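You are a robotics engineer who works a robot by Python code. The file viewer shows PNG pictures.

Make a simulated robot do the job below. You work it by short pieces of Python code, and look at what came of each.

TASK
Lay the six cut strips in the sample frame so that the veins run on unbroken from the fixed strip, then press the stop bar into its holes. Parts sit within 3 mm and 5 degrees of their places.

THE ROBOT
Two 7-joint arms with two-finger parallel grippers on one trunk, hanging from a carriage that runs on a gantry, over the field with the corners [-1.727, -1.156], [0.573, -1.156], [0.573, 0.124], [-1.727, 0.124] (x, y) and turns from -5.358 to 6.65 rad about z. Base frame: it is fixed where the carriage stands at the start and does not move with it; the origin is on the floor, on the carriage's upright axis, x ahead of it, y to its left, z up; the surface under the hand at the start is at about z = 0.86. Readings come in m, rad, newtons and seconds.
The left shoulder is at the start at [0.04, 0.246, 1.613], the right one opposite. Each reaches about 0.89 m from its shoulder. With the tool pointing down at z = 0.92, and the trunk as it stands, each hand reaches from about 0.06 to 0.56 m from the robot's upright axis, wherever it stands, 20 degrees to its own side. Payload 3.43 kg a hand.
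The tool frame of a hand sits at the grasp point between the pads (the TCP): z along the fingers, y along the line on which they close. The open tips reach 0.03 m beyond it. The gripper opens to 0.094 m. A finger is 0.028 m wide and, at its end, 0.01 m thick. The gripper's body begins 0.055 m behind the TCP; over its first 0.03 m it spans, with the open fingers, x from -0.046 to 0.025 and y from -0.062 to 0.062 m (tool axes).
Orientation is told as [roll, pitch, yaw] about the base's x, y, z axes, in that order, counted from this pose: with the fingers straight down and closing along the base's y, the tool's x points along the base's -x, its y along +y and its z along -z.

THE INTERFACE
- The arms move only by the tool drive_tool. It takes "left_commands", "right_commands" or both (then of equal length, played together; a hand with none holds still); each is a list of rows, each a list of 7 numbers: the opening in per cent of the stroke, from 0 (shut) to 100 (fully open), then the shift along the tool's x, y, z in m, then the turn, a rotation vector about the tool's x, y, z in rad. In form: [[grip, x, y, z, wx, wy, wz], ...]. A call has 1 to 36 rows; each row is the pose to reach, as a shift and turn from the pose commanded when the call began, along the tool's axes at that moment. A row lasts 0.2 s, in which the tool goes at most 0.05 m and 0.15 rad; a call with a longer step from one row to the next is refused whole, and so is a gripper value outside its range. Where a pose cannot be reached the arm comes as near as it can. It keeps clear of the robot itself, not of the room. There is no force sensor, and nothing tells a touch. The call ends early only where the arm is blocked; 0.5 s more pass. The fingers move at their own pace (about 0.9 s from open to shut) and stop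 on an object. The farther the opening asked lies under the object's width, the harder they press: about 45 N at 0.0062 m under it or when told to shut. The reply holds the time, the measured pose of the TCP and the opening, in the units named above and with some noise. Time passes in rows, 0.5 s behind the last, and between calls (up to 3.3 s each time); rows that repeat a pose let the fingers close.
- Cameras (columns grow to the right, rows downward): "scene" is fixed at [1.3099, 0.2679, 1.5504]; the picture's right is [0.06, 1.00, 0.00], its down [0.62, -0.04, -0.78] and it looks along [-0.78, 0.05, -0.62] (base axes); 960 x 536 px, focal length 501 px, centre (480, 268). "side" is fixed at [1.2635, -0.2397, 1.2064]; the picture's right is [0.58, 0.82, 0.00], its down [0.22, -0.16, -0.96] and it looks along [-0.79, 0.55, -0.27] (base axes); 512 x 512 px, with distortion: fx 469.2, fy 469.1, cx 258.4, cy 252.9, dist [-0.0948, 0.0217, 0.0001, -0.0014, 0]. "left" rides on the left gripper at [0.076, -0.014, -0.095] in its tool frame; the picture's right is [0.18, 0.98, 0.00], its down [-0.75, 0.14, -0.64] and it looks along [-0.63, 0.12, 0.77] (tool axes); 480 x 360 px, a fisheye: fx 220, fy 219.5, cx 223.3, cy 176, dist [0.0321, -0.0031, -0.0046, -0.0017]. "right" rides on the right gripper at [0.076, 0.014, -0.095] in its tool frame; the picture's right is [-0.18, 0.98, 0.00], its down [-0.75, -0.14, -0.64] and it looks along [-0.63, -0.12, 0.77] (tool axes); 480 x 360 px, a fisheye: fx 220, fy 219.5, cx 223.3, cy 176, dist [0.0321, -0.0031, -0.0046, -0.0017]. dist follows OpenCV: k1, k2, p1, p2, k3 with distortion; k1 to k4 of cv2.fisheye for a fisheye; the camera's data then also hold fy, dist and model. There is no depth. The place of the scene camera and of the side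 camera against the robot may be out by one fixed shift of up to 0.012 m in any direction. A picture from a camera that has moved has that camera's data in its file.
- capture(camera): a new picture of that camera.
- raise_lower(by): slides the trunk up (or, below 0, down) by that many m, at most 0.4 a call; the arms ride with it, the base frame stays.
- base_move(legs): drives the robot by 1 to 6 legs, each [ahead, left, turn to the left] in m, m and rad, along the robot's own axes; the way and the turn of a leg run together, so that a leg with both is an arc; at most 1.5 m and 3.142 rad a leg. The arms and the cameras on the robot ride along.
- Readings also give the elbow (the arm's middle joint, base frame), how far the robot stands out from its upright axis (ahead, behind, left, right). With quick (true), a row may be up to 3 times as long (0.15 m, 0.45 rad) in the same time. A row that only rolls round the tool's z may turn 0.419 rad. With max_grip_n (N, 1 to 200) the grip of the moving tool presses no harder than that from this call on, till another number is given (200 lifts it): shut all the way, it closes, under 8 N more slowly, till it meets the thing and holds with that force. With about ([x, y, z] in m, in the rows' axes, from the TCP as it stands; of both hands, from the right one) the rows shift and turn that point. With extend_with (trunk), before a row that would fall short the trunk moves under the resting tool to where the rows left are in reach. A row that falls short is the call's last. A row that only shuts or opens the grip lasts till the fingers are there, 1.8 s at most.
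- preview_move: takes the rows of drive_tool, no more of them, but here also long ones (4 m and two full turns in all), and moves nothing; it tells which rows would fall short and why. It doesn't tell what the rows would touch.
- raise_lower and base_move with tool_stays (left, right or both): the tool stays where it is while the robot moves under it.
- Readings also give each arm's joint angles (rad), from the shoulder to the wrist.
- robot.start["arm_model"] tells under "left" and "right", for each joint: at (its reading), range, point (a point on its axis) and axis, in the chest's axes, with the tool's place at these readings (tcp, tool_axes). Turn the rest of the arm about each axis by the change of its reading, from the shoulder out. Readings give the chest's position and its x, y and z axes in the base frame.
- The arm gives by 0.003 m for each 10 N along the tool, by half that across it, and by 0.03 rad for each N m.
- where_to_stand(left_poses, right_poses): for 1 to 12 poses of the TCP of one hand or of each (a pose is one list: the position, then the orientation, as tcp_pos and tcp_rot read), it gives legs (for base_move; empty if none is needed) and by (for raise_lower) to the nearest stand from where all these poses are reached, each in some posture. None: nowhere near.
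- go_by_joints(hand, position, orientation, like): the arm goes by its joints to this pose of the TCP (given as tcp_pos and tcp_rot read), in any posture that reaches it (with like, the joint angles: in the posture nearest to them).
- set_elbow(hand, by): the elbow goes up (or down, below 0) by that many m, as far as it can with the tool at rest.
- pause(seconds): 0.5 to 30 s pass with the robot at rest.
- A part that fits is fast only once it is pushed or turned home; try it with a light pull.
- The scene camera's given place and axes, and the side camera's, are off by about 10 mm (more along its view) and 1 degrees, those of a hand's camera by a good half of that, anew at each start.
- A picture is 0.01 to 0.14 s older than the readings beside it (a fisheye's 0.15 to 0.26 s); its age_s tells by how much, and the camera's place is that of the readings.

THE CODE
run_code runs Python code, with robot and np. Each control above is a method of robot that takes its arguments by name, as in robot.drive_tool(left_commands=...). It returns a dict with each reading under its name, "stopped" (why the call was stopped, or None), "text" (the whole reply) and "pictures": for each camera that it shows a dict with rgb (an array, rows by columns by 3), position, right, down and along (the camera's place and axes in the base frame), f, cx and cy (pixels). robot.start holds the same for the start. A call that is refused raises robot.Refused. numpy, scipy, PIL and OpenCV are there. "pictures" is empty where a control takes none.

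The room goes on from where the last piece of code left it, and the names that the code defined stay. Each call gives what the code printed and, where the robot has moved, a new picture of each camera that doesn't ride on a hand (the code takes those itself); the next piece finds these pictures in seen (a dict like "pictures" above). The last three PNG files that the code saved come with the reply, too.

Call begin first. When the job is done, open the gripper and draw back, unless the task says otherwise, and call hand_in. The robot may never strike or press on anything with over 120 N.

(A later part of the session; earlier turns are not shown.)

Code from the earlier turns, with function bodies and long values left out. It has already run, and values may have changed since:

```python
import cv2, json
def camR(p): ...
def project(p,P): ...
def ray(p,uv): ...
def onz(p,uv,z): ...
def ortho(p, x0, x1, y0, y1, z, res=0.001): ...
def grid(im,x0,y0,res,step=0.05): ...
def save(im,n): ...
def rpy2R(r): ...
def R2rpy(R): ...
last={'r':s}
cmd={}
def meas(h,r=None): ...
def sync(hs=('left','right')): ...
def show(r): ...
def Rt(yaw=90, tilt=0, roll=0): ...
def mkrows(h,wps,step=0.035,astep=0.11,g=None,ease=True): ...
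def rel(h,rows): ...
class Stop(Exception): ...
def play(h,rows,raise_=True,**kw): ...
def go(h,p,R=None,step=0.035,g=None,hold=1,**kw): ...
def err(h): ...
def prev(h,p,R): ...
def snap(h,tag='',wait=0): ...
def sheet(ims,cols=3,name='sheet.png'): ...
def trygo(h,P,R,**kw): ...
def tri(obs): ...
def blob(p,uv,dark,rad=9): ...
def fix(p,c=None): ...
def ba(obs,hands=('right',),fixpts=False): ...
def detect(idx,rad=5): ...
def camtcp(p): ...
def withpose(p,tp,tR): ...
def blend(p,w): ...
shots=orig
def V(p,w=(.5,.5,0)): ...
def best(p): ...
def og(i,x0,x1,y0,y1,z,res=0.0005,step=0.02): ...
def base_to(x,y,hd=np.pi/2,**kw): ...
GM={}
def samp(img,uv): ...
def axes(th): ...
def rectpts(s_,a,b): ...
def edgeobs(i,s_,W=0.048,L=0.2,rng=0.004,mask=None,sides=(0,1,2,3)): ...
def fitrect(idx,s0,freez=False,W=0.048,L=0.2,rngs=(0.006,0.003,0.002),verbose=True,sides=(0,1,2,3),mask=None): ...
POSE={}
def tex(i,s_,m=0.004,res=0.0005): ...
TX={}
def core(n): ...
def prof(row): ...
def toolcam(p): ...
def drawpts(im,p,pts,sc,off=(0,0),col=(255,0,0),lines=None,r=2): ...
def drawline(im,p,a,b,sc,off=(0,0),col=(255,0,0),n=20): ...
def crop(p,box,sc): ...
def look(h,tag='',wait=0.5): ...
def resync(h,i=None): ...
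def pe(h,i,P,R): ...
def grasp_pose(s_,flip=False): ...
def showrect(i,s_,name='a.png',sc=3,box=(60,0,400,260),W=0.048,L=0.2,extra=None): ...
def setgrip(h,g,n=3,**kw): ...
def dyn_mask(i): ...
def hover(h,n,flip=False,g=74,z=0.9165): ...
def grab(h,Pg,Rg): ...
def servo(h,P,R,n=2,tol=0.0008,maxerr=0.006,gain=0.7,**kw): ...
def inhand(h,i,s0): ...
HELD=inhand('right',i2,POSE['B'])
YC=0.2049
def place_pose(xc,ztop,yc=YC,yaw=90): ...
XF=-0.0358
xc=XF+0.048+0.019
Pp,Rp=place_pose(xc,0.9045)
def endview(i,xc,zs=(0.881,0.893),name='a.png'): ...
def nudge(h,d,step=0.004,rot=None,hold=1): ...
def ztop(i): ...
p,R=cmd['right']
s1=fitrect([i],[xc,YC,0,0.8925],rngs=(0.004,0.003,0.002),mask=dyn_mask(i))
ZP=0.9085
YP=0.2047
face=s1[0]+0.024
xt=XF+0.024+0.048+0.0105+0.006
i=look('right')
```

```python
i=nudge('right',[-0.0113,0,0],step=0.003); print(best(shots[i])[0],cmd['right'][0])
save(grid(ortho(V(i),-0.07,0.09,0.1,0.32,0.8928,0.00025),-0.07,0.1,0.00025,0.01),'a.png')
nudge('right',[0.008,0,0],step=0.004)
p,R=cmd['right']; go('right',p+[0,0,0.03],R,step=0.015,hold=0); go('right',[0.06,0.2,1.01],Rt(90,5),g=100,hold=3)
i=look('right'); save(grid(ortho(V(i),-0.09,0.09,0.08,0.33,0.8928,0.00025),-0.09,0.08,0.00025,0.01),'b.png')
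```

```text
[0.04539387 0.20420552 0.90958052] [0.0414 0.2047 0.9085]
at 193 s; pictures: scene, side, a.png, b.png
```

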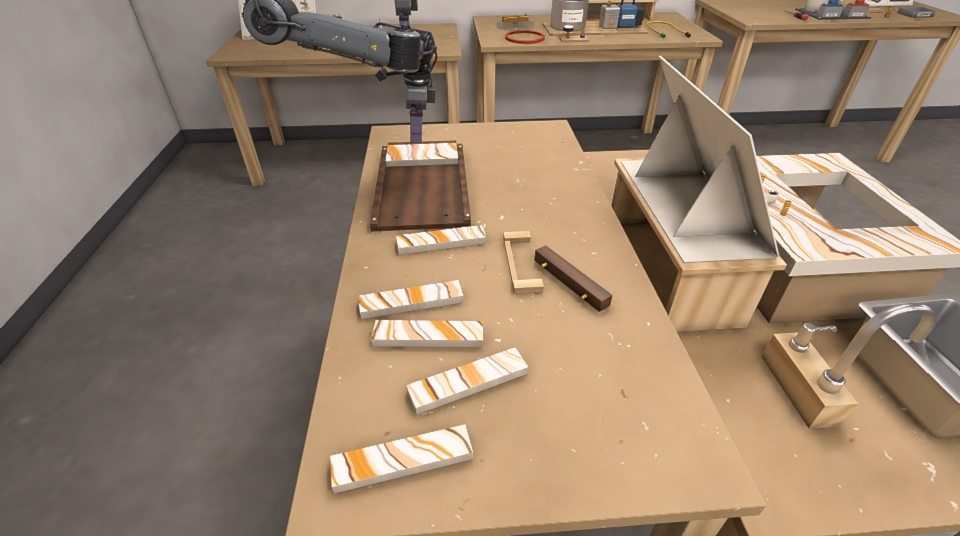

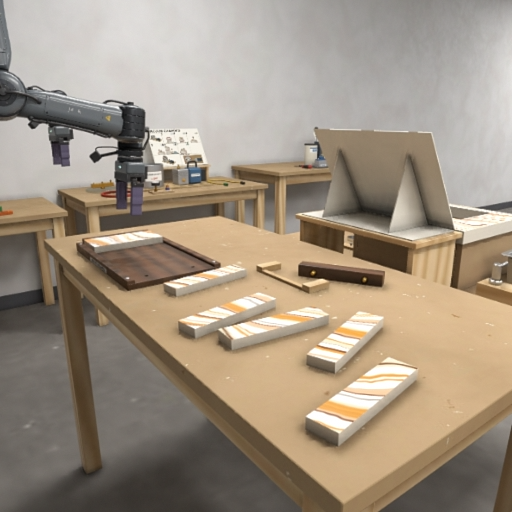

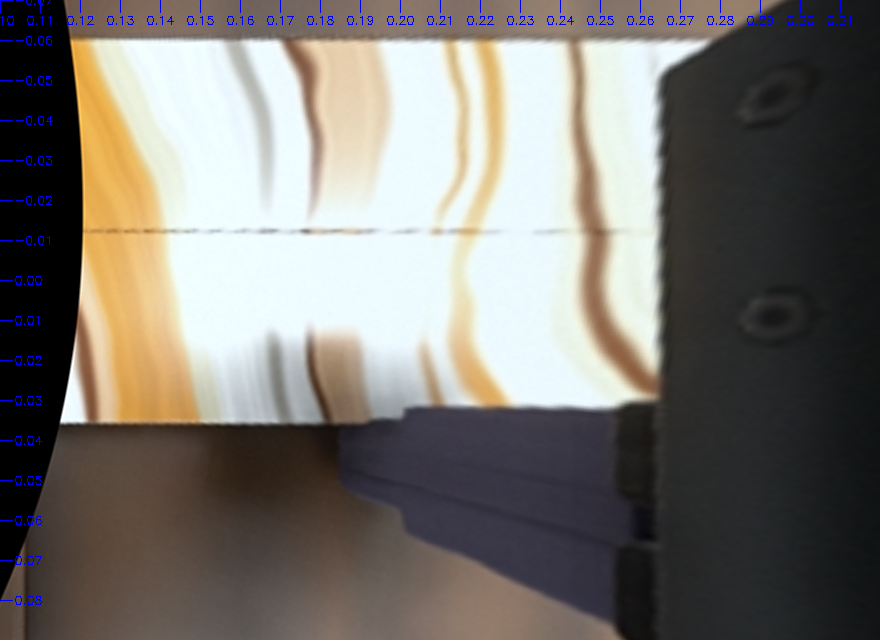

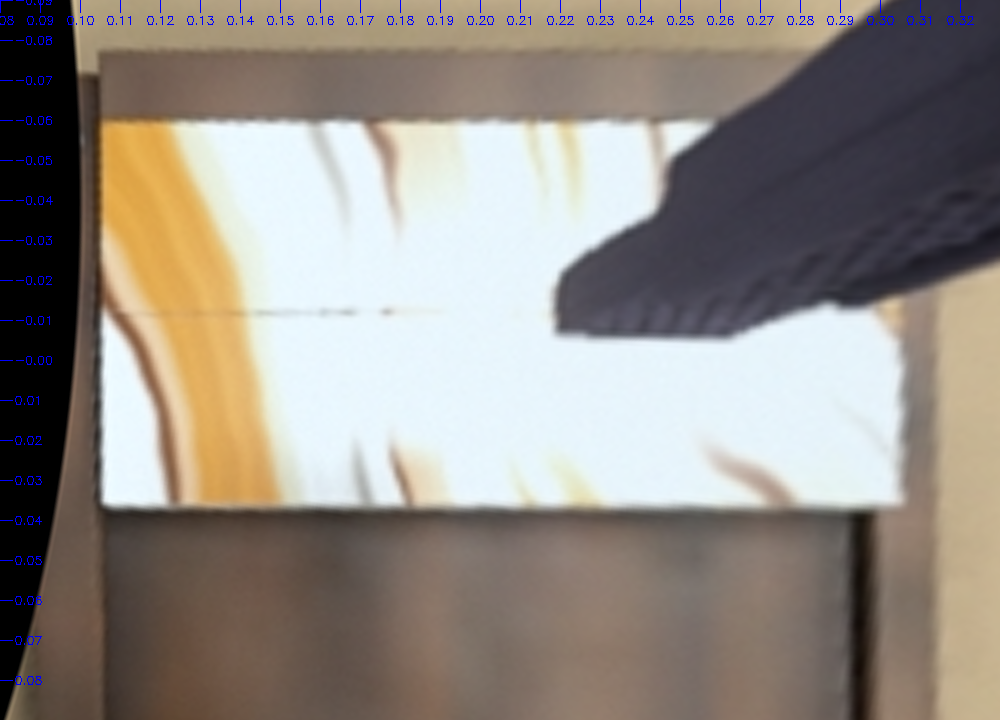

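```python
def edgeobs(i,s_,W=0.048,L=0.2,rng=0.004,mask=None,sides=(0,1,2,3)):
    p=V(i); out=[]; gm=(GM[shots[i]['hand']] if mask is None else mask).astype(np.float32)
    d=np.arange(-rng-0.002,rng+0.002,0.00025); im=p['rgb'].astype(np.float32); B=im.max(-1)
    for k in sides:
        sg=1 if k%2 else -1
        if k<2: t=np.linspace(-L/2+0.005,L/2-0.005,64); a=sg*(W/2+d)[None]+0*t[:,None]; b=t[:,None]+0*d[None]
        else: t=np.linspace(-W/2+0.004,W/2-0.004,20); b=sg*(L/2+d)[None]+0*t[:,None]; a=t[:,None]+0*d[None]
        P=rectpts(s_,a,b); uv=project(p,P); v=samp(B,uv); g=samp(gm,uv)
        ok=(uv[...,0]>2)&(uv[...,0]<477)&(uv[...,1]>1.5)&(uv[...,1]<356)&(g<0.1)
        for j in range(len(t)):
            if not ok[j].all(): continue
            gr=-np.gradient(v[j]); q=8+gr[8:-8].argmax(); hi=v[j,q-7]; lo=v[j,q+7]
            if hi<170 or hi-lo<35 or lo>225: continue
            mid=(hi+lo)/2; seg=v[j,q-7:q+8]; w=np.where((seg[:-1]>=mid)&(seg[1:]<mid))[0]
            if len(w)!=1: continue
            w=w[0]; f=(seg[w]-mid)/(seg[w]-seg[w+1]); out.append((k,uv[j,q-7+w]*(1-f)+uv[j,q-6+w]*f))
    return p,out
def ncc(i,n,s_):
    t,bad=tex(i,s_); uv=None
    a=t[12:-12,12:-12,2].astype(float); b=TX[n][12:-12,12:-12,2].astype(float)
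    A_,B_=np.meshgrid(np.arange(-0.028,0.028,0.0005)+0.00025,np.arange(-0.104,0.104,0.0005)+0.00025,indexing='ij')
    uv=project(V(i),rectpts(s_,A_,B_)); bad=(samp(dyn_mask(i).astype(np.float32),uv)>0.1)|(uv[...,1]<2)
    m=~bad[12:-12,12:-12]; return round(float(np.corrcoef(a[m],b[m])[0,1]),2)
def hover(h,n,flip=False,g=70,z=0.9175):
    Pg,Rg=grasp_pose(POSE[n],flip)
    go(h,Pg+[0,0,0.075],Rg,g=g); i=look(h); cmd[h]=best(shots[i])
    showrect(i,POSE[n],sc=2,box=(0,0,480,280))
    c=ncc(i,n,POSE[n]); print('ncc',c)
    if c<0.5: raise Stop('strip not where expected')
    s1=fitrect([i],POSE[n],rngs=(0.005,0.003,0.002),mask=dyn_mask(i))
    d=s1-POSE[n]; print('moved',np.round(d[:2]*1000,1),np.round(np.degrees(d[2]),2))
    if np.abs(d[:2]).max()>0.004: raise Stop('strip moved')
    POSE[n]=s1; Pg,Rg=grasp_pose(s1,flip)
    i=servo(h,[Pg[0],Pg[1],z],Rg,step=0.02,n=1)
    showrect(i,s1,sc=2,box=(0,0,480,280)); c=ncc(i,n,s1); print('ncc',c)
    s2=fitrect([i],s1,rngs=(0.004,0.003,0.002),mask=dyn_mask(i)); d=s2-s1; print('moved',np.round(d[:2]*1000,1),np.round(np.degrees(d[2]),2))
    if c<0.5 or np.abs(d[:2]).max()>0.003: raise Stop('strip moved')
    return Pg,Rg,d
base_to(0.55,-0.14)
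Pg,Rg,d=hover('right','F'); print(last['r']['right_joint angles'])
```

```text
base [0.5394, -0.1309, 1.579] [0.5371, -0.135, 1.6136]
ncc 0.97
rect x 0.9176 y 0.1841 th 10.42 z 0.8787 W 0.0481 L 0.1991 n [62 62 20  9] mad 0.13
moved [-0.  -2.3] -0.12
servo 1 (array([ 0.7, -0.6,  0.8]), array([-0.04,  0.01,  0.32]))
ncc 0.72
rect x 0.9178 y 0.1853 th 10.51 z 0.8787 W 0.0479 L 0.2004 n [49 43 20  0] mad 0.11
moved [0.2 1.2] 0.09
[-0.176, 0.482, -0.094, 1.286, -0.771, -0.888, 0.66]
at 202 s; pictures: scene, side, a.png
```

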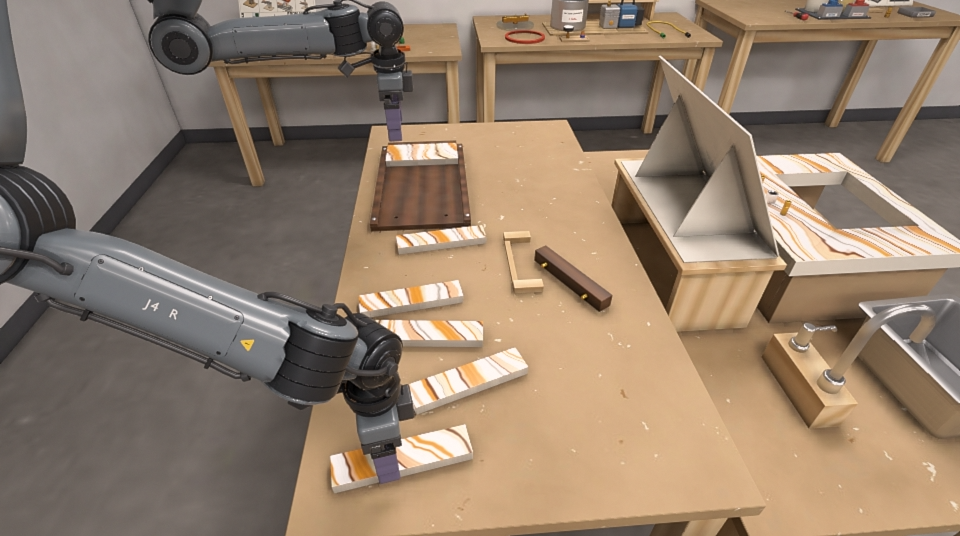

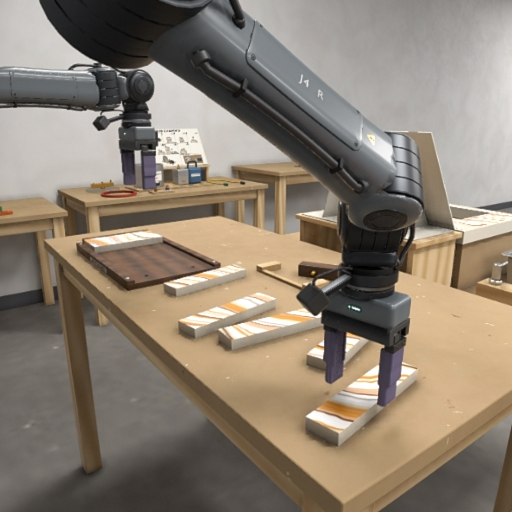

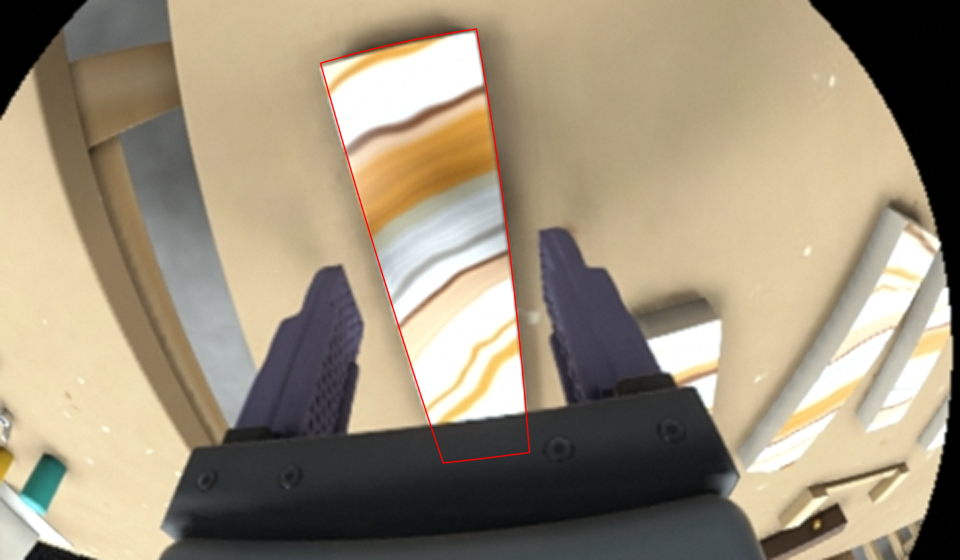

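```python
def endy(i,xc,z,x_half=0.02):
    res=0.0001; o=ortho(V(i),xc-x_half,xc+x_half,0.099,0.111,z,res).astype(float).max(-1)
    out=[]
    for row in o[::10]:
        g=np.gradient(cv2.GaussianBlur(row[None],(0,0),3)[0]); q=15+g[15:-15].argmax(); lo,hi=row[q-15],row[q+15]
        if hi-lo<50: continue
        w=np.where((row[q-15:q+15]<(hi+lo)/2)&(row[q-14:q+16]>=(hi+lo)/2))[0]
        if len(w): out.append(0.099+(q-15+w[0]+0.5)*res)
    return np.median(out) if out else np.nan
def carry(k,n,i2):
    global HELD,xc,Pp,Rp
    HELD=inhand('right',i2,POSE[n]); print('HELD',HELD)
    xc=XF+0.048*k+0.019
    bx,by=last['r']['chest position'][:2]
    go('right',[bx+0.22,0.185,0.975],Rt(90))
    base_to(xc-0.22,-0.14)
def over(k,yc=0.2047):
    global Pp,Rp
    Pp,Rp=place_pose(xc,0.93,yc); i=servo('right',Pp,Rp,n=1)
    print('end held',endy(i,xc,ztop(i)),'prev',endy(i,XF+0.048*(k-1),0.8928))
    save(crop(shots[i],(0,0,480,240),2),'b.png')
    return i
def low(k,yc=0.2047):
    global Pp,Rp
    Pp,Rp=place_pose(xc,0.904,yc); i=servo('right',Pp,Rp,n=1,step=0.01)
    for it in range(4):
        a,b=endy(i,xc,ztop(i)),endy(i,XF+0.048*(k-1),0.8928); e=pe('right',i,Pp,Rp); print('end held %.4f prev %.4f'%(a,b),e)
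        dy=0.5*(b-a)+0.5*(0.1044-a)
        if abs(dy)<0.00035 or it==3 or not abs(dy)<0.004: break
        i=nudge('right',[0,dy*0.9,0])
    endview(i,xc); return i
i2,i3=grab('right',Pg,Rg)
carry(2,'F',i2); i=over(2); i=low(2)
```

```text
mid (array([ 2. , -2. , -0.3]), array([-0.02,  0.07,  0.31]))
low (array([ 0.8, -0.4,  1. ]), array([-0.09,  0.09,  0.34]))
width 0.0472 (array([ 0.9, -0.2,  0.4]), array([-0.05,  0.02, -0.14]))
up 0.0472 (array([ 2.5, -1.3,  1.5]), array([-0.01, -0.  , -0.19]))
rect x 0.9178 y 0.1856 th 10.41 z 0.8787 W 0.0480 L 0.2004 n [17 25 20  0] mad 0.06
HELD (array([-0.02179283,  0.00040837,  0.01619029]), array([-9.99997546e-01,  2.08836358e-03, -7.39251098e-04]))
base [-0.147, -0.1399, 1.587] [-0.1495, -0.1446, 1.6131]
servo 1 (array([-0.5, -1.4, -0.9]), array([-0.08, -0.12,  0.01]))
end held 0.10305 prev 0.10455
servo 1 (array([ 0.3, -0. ,  0.8]), array([0.4 , 0.25, 0.1 ]))
end held 0.1045 prev 0.1053 (array([ 0.3, -0. ,  0.8]), array([0.4 , 0.25, 0.1 ]))
end held 0.1051 prev 0.1052 (array([-1.2,  0.6,  1.9]), array([0.43, 0.31, 0.05]))
at 222 s; pictures: scene, side, b.png, a.png
```

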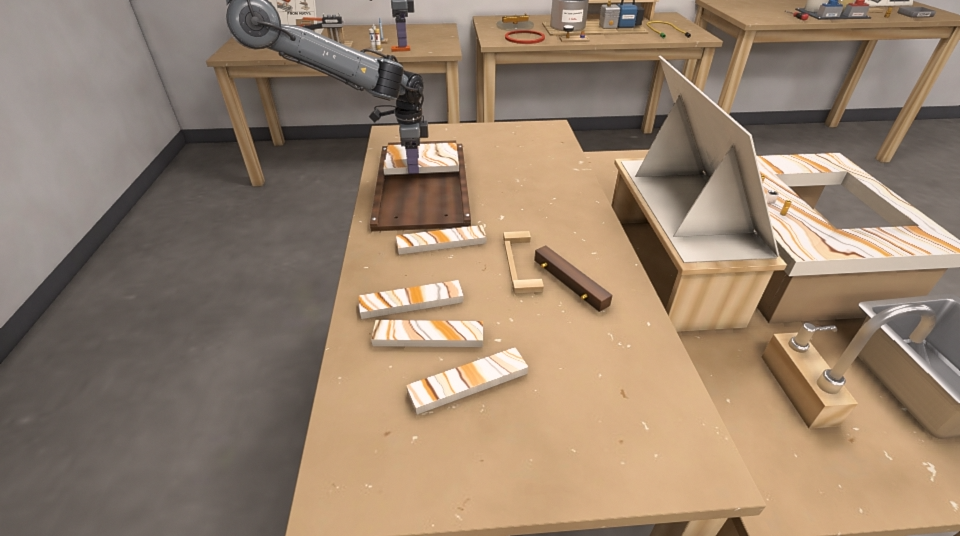

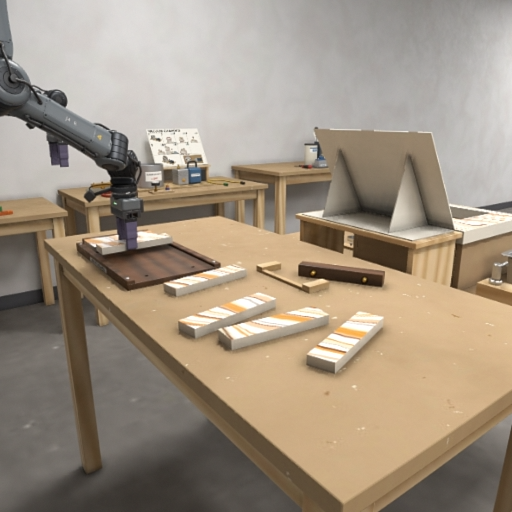

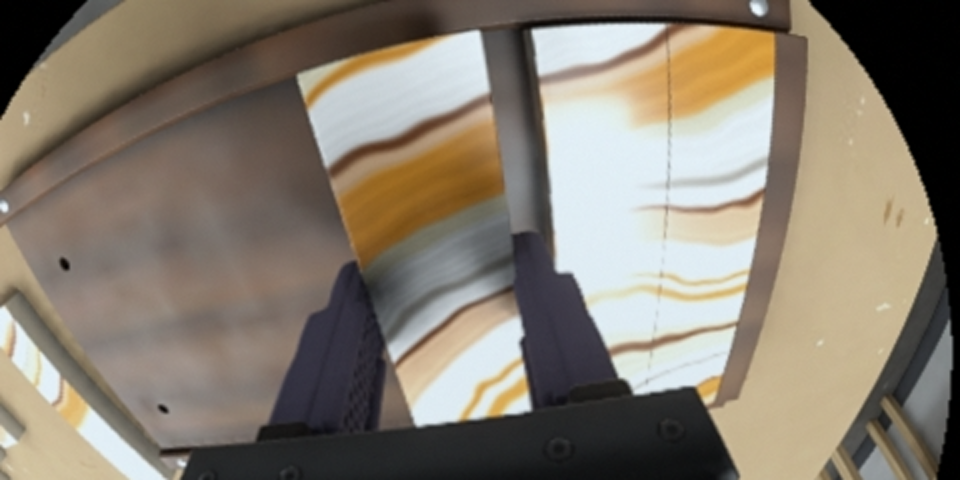

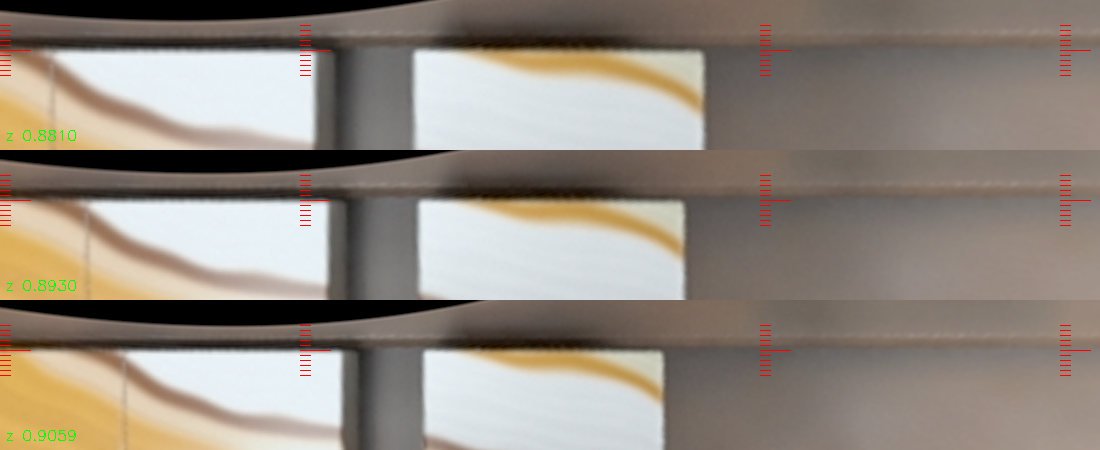

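```python
def setdown(k):
    i=len(shots)-1; z0=ztop(i); ref=shots[i]['rgb'][20:190,190:240].astype(float)
    def chk(i,zexp):
        cur=shots[i]['rgb'][20:190,190:240].astype(float)
        sh,_=cv2.phaseCorrelate(ref[...,2],cur[...,2]); e=pe('right',i,Pp,Rp)
        print('ztop %.4f exp %.4f'%(ztop(i),zexp),'img shift',np.round(sh,2),e,'end %.4f %.4f'%(endy(i,xc,ztop(i)),endy(i,XF+0.048*(k-1),0.8928)))
        return ztop(i)-zexp,e
    i=nudge('right',[0,0,0.8965-z0],step=0.003); d,e=chk(i,0.8965)
    if d>0.0025 or abs(e[1][0])>0.9: raise Stop('resting on a rail?')
    i=nudge('right',[0,0,-0.004-max(-0.001,min(d,0.001))],step=0.002); d,e=chk(i,0.8925)
    if d>0.002 or abs(e[1][0])>0.9: raise Stop('resting on a rail?')
    setgrip('right',59,n=3); i=look('right'); print(last['r']['right_width'],pe('right',i,Pp,Rp))
    p,R=cmd['right']; go('right',p+[0,0,0.02],R,step=0.01,hold=0); go('right',[xc+0.01,0.195,0.99],Rt(90))
    i=look('right'); cmd['right']=best(shots[i])
    s1=fitrect([i],[xc,YC,0,0.8928],rngs=(0.004,0.003,0.002),mask=dyn_mask(i))
    showrect(i,s1,sc=2,box=(0,0,480,240),name='b.png'); return s1
def push(k,s1):
    face=s1[0]+0.024
    go('right',[face+0.024,YP,0.95],Rt(90),g=0,hold=2)
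    i=servo('right',[face+0.024,YP,0.93],Rt(90),n=1)
    i=servo('right',[face+0.024,YP,ZP],Rt(90),n=0,step=0.01)
    xfin=XF+0.024+0.048*k+0.0094
    go('right',[xfin+0.006,YP,ZP],Rt(90),step=0.005); i=look('right'); b=best(shots[i])[0]; print(np.round(b,4),'left',b[0]-xfin)
    if b[0]-xfin>0.011: raise Stop('jam?')
    i=nudge('right',[-(b[0]-xfin)-0.002,0,0],step=0.003); print(np.round(best(shots[i])[0],4),cmd['right'][0],xfin)
    x0=XF+0.048*k-0.1
    save(grid(ortho(V(i),x0,x0+0.15,0.1,0.32,0.8928,0.00025),x0,0.1,0.00025,0.01),'a.png')
    nudge('right',[0.008,0,0],step=0.004)
    p,R=cmd['right']; go('right',p+[0,0,0.03],R,step=0.015,hold=0); go('right',[p[0],0.2,1.01],Rt(90),g=100,hold=3)
s1=setdown(2)
```

```text
ztop 0.8944 exp 0.8965 img shift [-0.    0.01] (array([-0.6, -0.2, -9.6]), array([0.41, 0.32, 0.08])) end 0.1043 0.1046
ztop 0.8922 exp 0.8925 img shift [-0.    0.02] (array([ -0.6,  -0.5, -11.8]), array([-0.01,  0.13,  0.05])) end 0.1038 0.1045
0.0553 (array([ -1.1,  -0.6, -12.4]), array([0.  , 0.18, 0.02]))
rect x 0.0786 y 0.2047 th -0.12 z 0.8928 W 0.0481 L 0.1998 n [34 62 10 20] mad 0.11
at 228 s; pictures: scene, side, b.png
```

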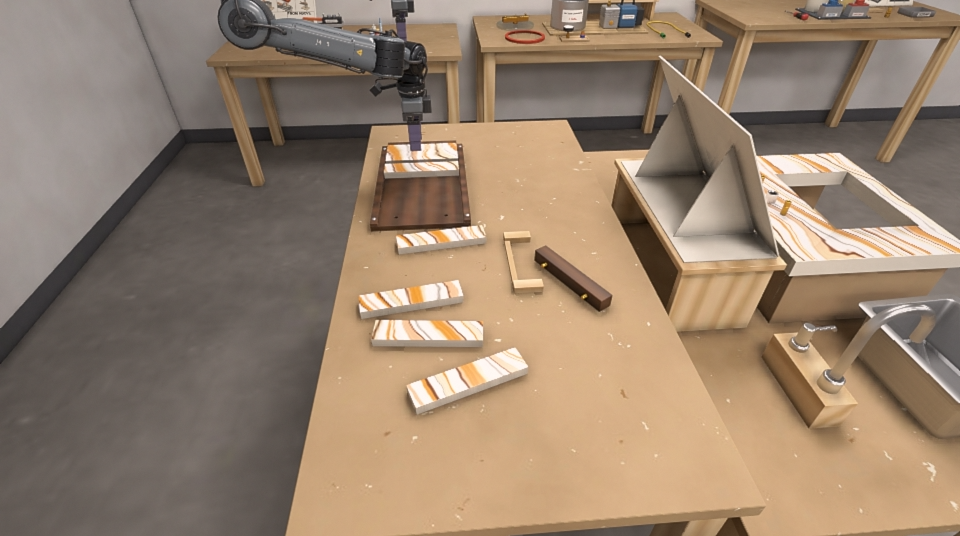

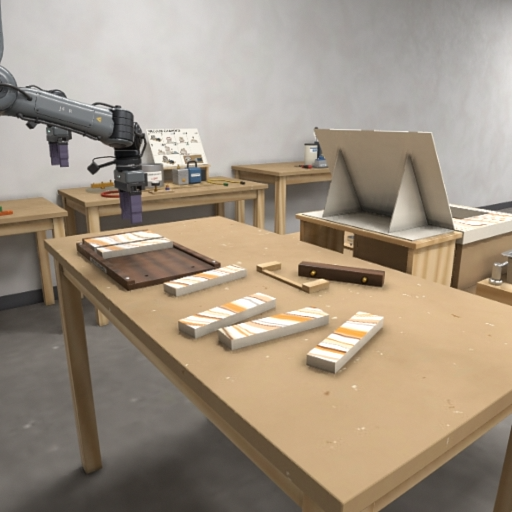

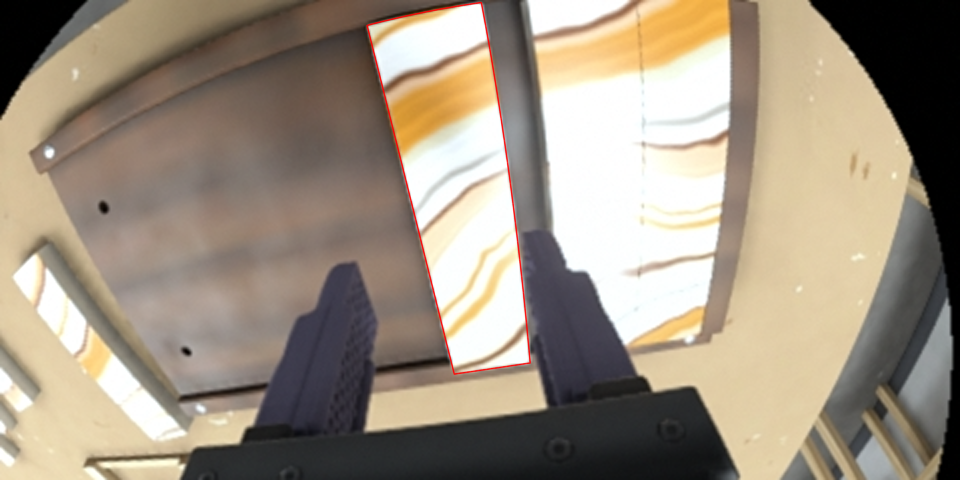

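```python
push(2,s1)
base_to(0.42,-0.14)
Pg,Rg=grasp_pose(POSE['D'],True); print(Pg,R2rpy(Rg))
go('right',[Pg[0],Pg[1],1.0],Rt(0)); print(last['r']['right_joint angles'])
print(prev('right',Pg+[0,0,0.075],Rg)); print(prev('right',Pg,Rg))
```

```text
servo 0 (array([ 0.1,  0.6, -0.3]), array([-0.1 , -0.12,  0.04]))
servo 0 (array([ 1.8,  1.1, -0. ]), array([-0.09, -0.09, -0.03]))
[0.1015 0.2039 0.9093] left 0.007933840457380562
[0.0927 0.2042 0.9104] [0.08966616 0.2047     0.9085    ] 0.0936
base [0.419, -0.1484, 1.571] [0.4161, -0.1475, 1.6127]
[0.67700343 0.24234293 0.8945    ] [ 0.          0.         -1.65941722]
[-0.101, 0.014, 0.056, 1.529, -0.162, -1.426, 1.67]
every row is in reach
every row is in reach
at 246 s; pictures: scene, side, a.png
```

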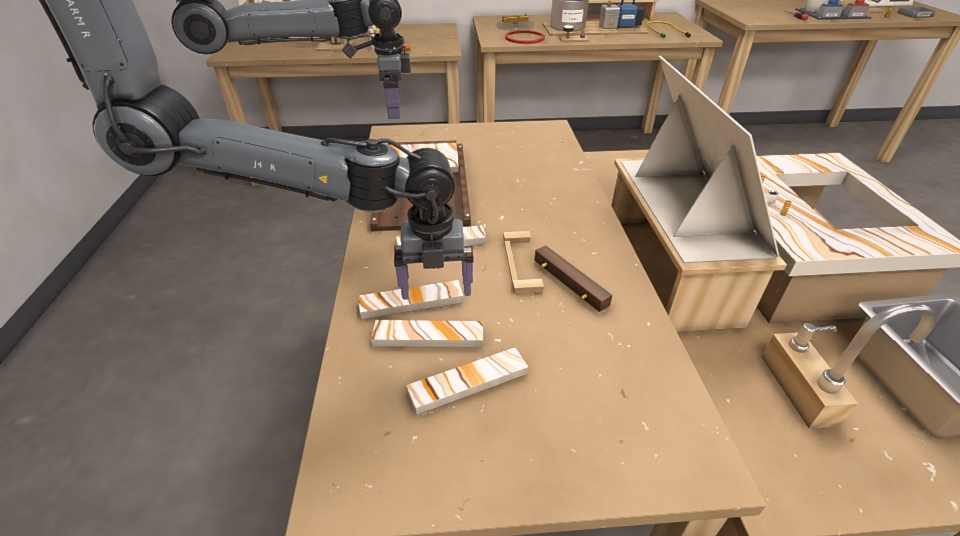

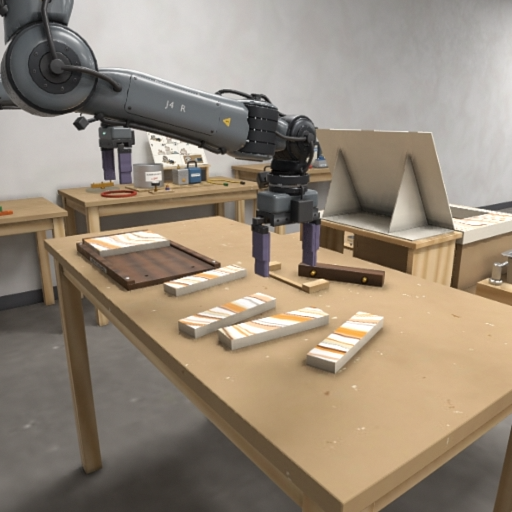

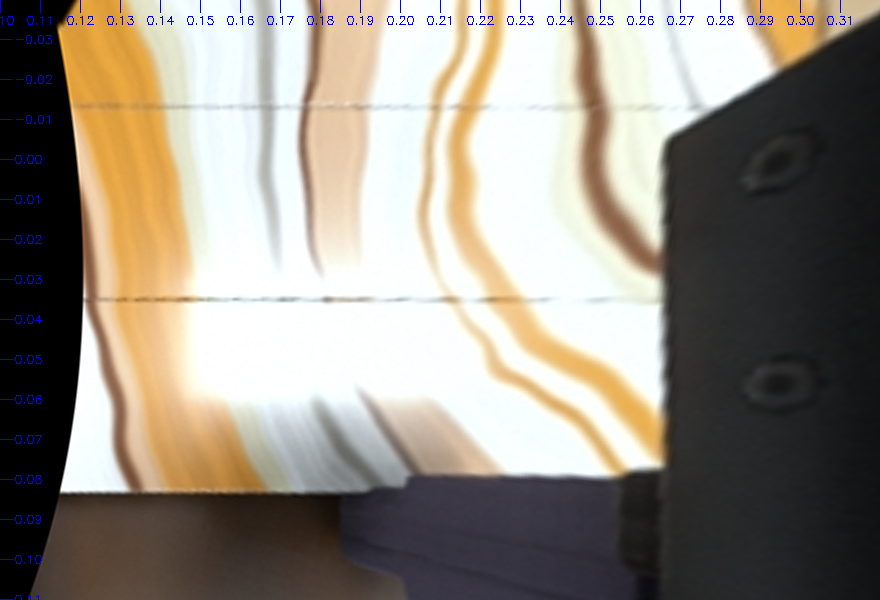

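```python
Pg,Rg,d=hover('right','D',flip=True); print(last['r']['right_joint angles'])
```

```text
ncc 0.97
rect x 0.6763 y 0.2223 th -5.19 z 0.8788 W 0.0478 L 0.1992 n [61 62  8 17] mad 0.12
moved [ 1.1 -0.1] -0.12
servo 1 (array([-0.1, -0.4, -0.2]), array([ 0.05, -0.21, -0.04]))
ncc 0.89
rect x 0.6759 y 0.2221 th -5.21 z 0.8788 W 0.0479 L 0.2004 n [40 41  0 18] mad 0.06
moved [-0.4 -0.2] -0.02
[0.047, -0.197, 0.239, 1.159, 0.478, -1.11, 2.56]
at 253 s; pictures: scene, side, a.png
```

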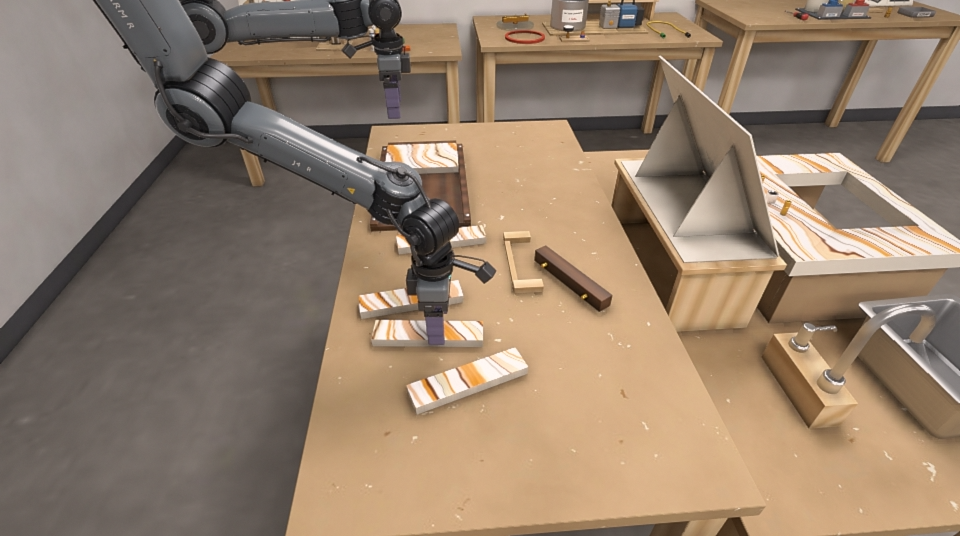

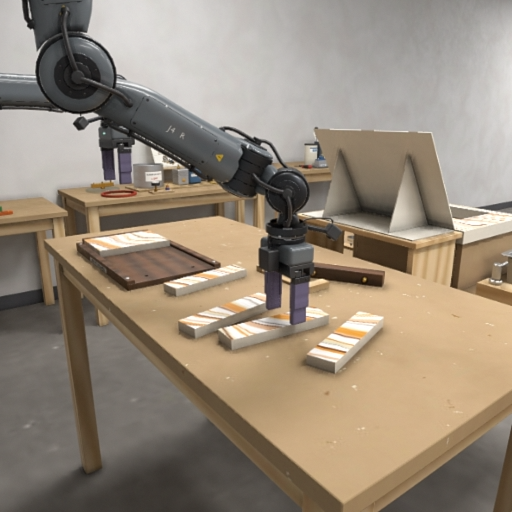

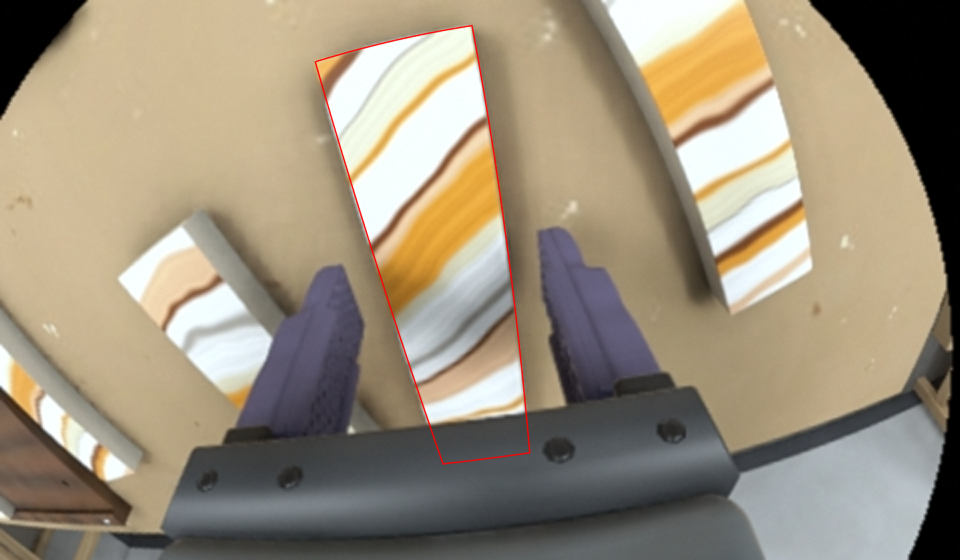

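```python
i2,i3=grab('right',Pg,Rg)
go('right',[Pg[0],0.22,0.985],Rt(-90),hold=0)
go('right',[Pg[0],0.22,0.985],Rt(0),hold=0)
go('right',[Pg[0]-0.02,0.2,0.985],Rt(80))
print(last['r']['right_joint angles'],last['r']['right_width'])
carry(3,'D',i2); i=over(3); i=low(3)
```

```text
mid (array([-0.3, -1.3, -0.4]), array([ 0.05, -0.19, -0.05]))
low (array([-1.2, -1.1, -0.1]), array([ 0.12, -0.18, -0.01]))
width 0.0469 (array([-1.2, -1.4, -0.6]), array([-0.34, -0.14, -0.06]))
up 0.0469 (array([1.1, 0.2, 1.1]), array([-0.32, -0.1 , -0.05]))
[-0.133, 0.201, -0.075, 1.531, -0.796, -1.309, 1.056] 0.0469
rect x 0.6758 y 0.2217 th -5.17 z 0.8788 W 0.0478 L 0.2004 n [22 18  0 18] mad 0.06
HELD (array([-0.01905876,  0.00059628,  0.01514964]), array([ 0.99998281, -0.00152178, -0.00566257]))
base [-0.1045, -0.1405, 1.569] [-0.1005, -0.1408, 1.6134]
servo 1 (array([ 0.2, -0.9, -0.2]), array([ 0.07,  0.27, -0.03]))
end held 0.10365 prev 0.10435
servo 1 (array([-0. ,  0.1, -0.1]), array([ 0.09,  0.2 , -0.03]))
end held 0.1046 prev 0.1041 (array([-0. ,  0.1, -0.1]), array([ 0.09,  0.2 , -0.03]))
at 278 s; pictures: scene, side, b.png, a.png
```

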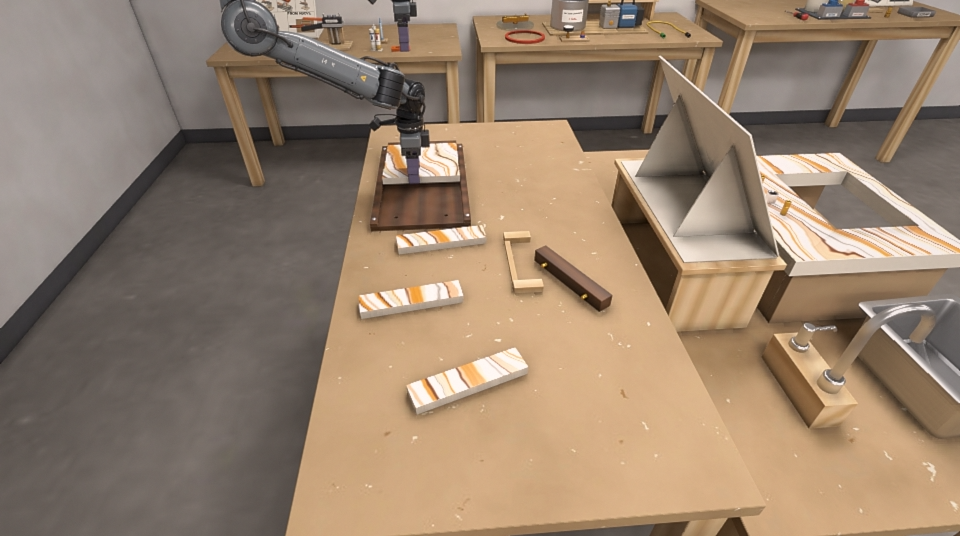

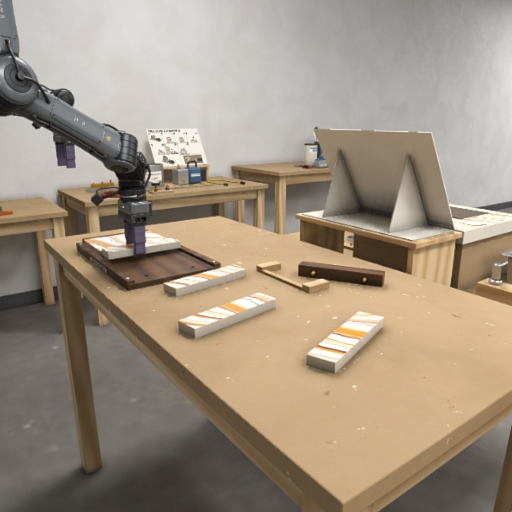

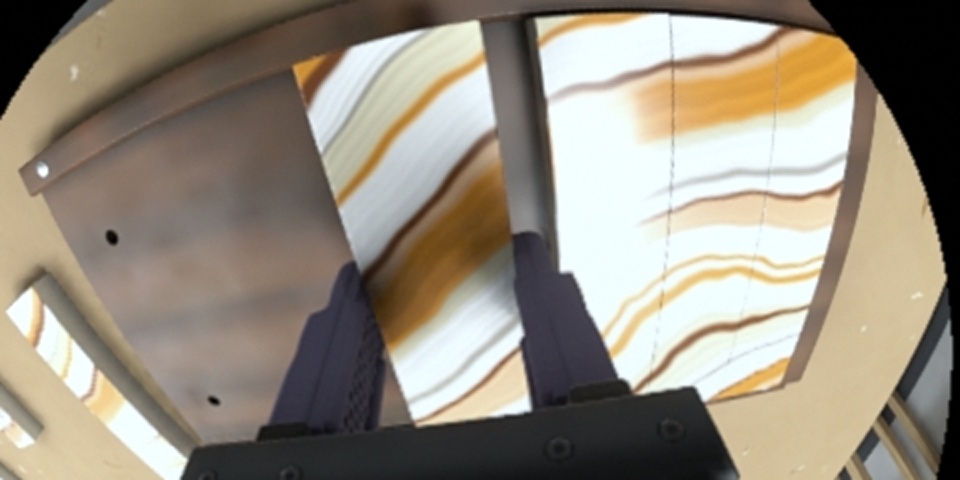

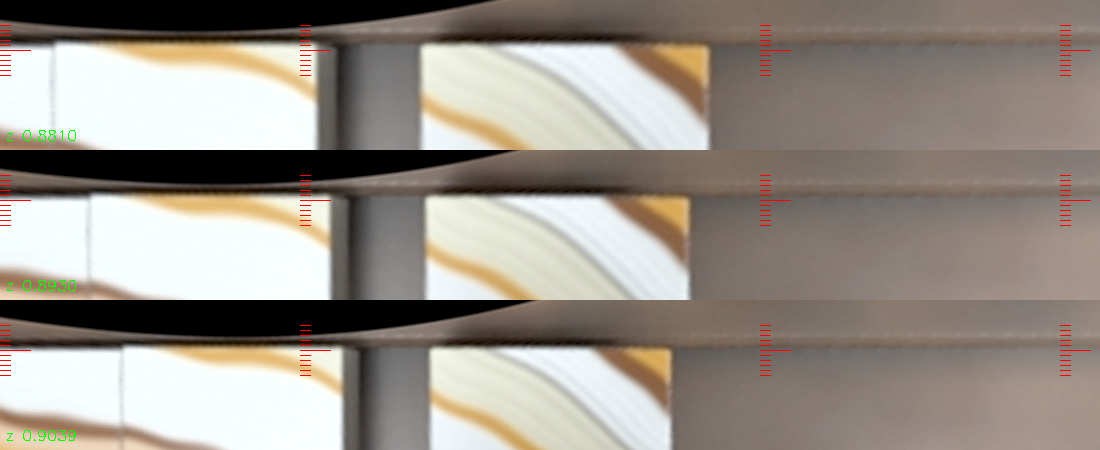

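```python
s1=setdown(3)
assert abs(s1[1]-0.2047)<0.002 and abs(s1[2])<0.015
push(3,s1)
import shutil; shutil.copy('a.png','c.png')
base_to(0.16,-0.14)
Pg,Rg,d=hover('right','A'); print(last['r']['right_joint angles'])
```

```text
ztop 0.8965 exp 0.8965 img shift [ 0.03 -0.02] (array([-0.1,  0.6, -7.5]), array([ 0.08,  0.15, -0.04])) end 0.1051 0.1043
ztop 0.8929 exp 0.8925 img shift [ 0.02 -0.02] (array([ -0.8,   0.9, -11.1]), array([ 0.2 ,  0.2 , -0.12])) end 0.1054 0.1048
0.0553 (array([ -0.5,   0.8, -10.8]), array([ 0.07,  0.19, -0.06]))
rect x 0.1276 y 0.2047 th -0.22 z 0.8928 W 0.0480 L 0.1997 n [33 59  8 14] mad 0.09
servo 1 (array([-0.5,  0.7, -0.7]), array([-0.19, -0.26,  0.14]))
servo 0 (array([ 0.4,  0. , -1.1]), array([-0.23, -0.24,  0.12]))
[0.1474 0.2054 0.9055] left 0.005784391120451704
[0.1415 0.2049 0.9066] [0.13981561 0.2047     0.9085    ] 0.1416
base [0.1699, -0.1399, 1.574] [0.1662, -0.1394, 1.6131]
ncc 0.97
rect x 0.3856 y 0.2519 th 7.56 z 0.8774 W 0.0482 L 0.2005 n [60 61 20 11] mad 0.12
moved [-0.6  0.4] 0.05
servo 1 (array([-0.1,  0. ,  0.8]), array([-0.02,  0.12,  0.01]))
ncc 0.94
rect x 0.3855 y 0.2517 th 7.52 z 0.8774 W 0.0482 L 0.2004 n [43 42 20  0] mad 0.08
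moved [-0.1 -0.2] -0.04
[0.061, 0.283, -0.38, 1.19, -0.62, -1.059, 0.805]
at 305 s; pictures: scene, side, b.png, c.png, a.png
```

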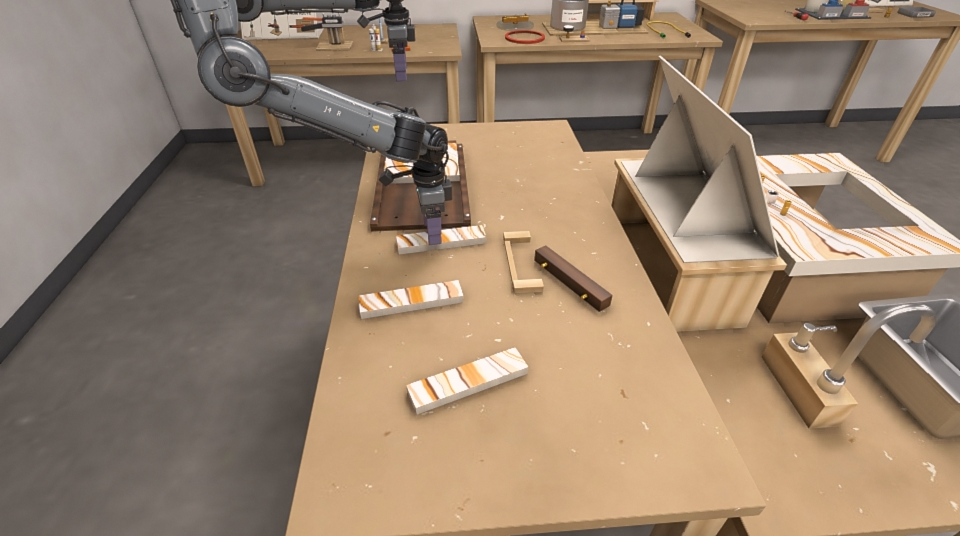

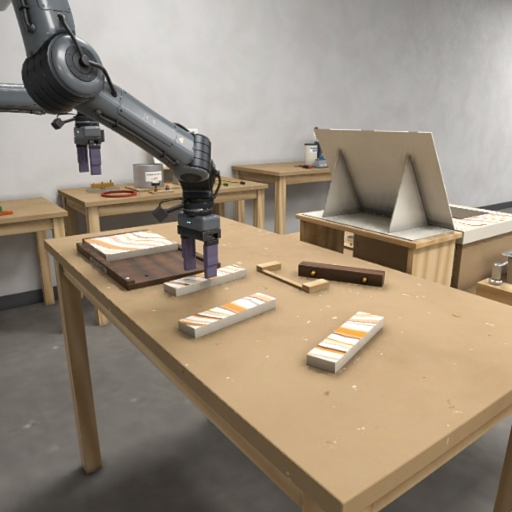

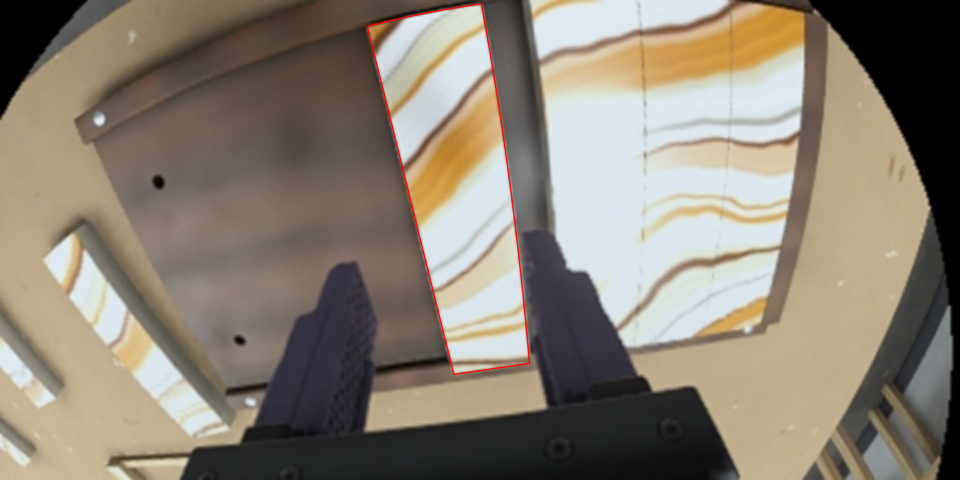

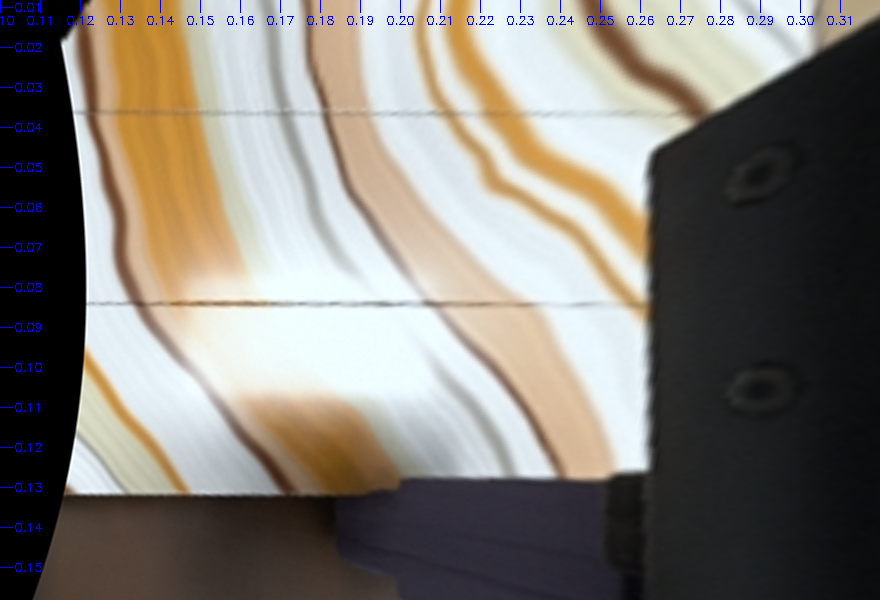

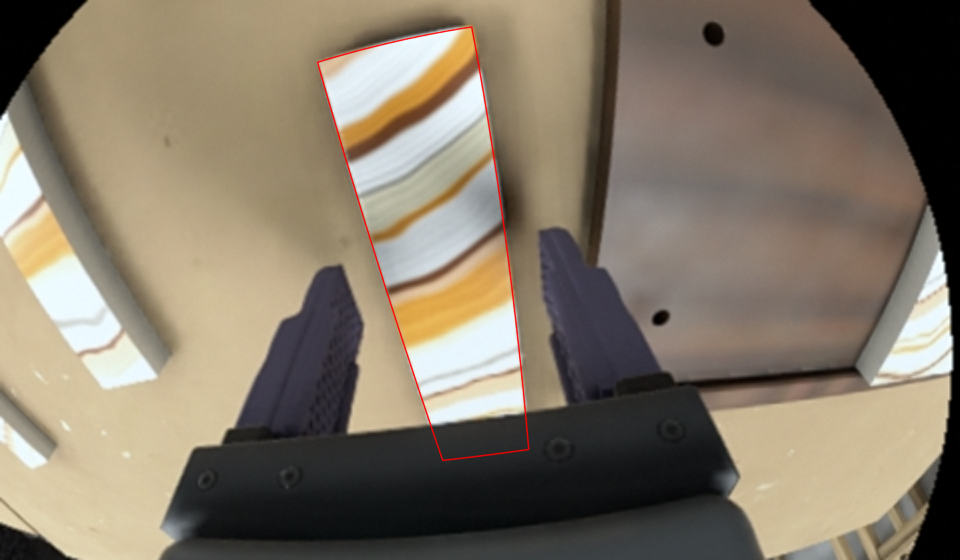

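```python
ZP=0.910; POSE['A'][3]=0.8785
i2,i3=grab('right',Pg,Rg)
carry(4,'A',i2); i=over(4); i=low(4)
```

```text
mid (array([-0.5, -1.5,  0.3]), array([-0.01,  0.08,  0.02]))
low (array([-0.7, -1.3,  1.8]), array([0.  , 0.14, 0.04]))
width 0.047 (array([-0.6, -1.3,  1.7]), array([-0.  ,  0.2 ,  0.04]))
up 0.047 (array([-0.8,  0. ,  2.6]), array([-0.06,  0.12,  0.02]))
rect x 0.3845 y 0.2515 th 7.45 z 0.8785 W 0.0480 L 0.2004 n [14 24 20  0] mad 0.09
HELD (array([-0.02097491,  0.00030525,  0.01775779]), array([-9.99996778e-01, -2.51172434e-03,  3.66436270e-04]))
base [-0.0458, -0.1345, 1.566] [-0.0463, -0.1377, 1.6125]
servo 1 (array([ 0.2,  0.1, -1. ]), array([ 0.23,  0.07, -0.08]))
end held 0.10475000000000001 prev 0.10515000000000001
servo 1 (array([-1. , -0.5,  0.5]), array([-0.34, -0.4 , -0.08]))
end held 0.1038 prev 0.1043 (array([-1. , -0.5,  0.5]), array([-0.34, -0.4 , -0.08]))
end held 0.1060 prev 0.1056 (array([-0.1,  1.7,  0.5]), array([-0.31, -0.45, -0.09]))
end held 0.1037 prev 0.1045 (array([ 1. , -0.6, -0.1]), array([-0.38, -0.46, -0.07]))
end held 0.1037 prev 0.1045 (array([ 0.9, -0.6, -0.1]), array([-0.38, -0.46, -0.07]))
at 324 s; pictures: scene, side, b.png, a.png
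```

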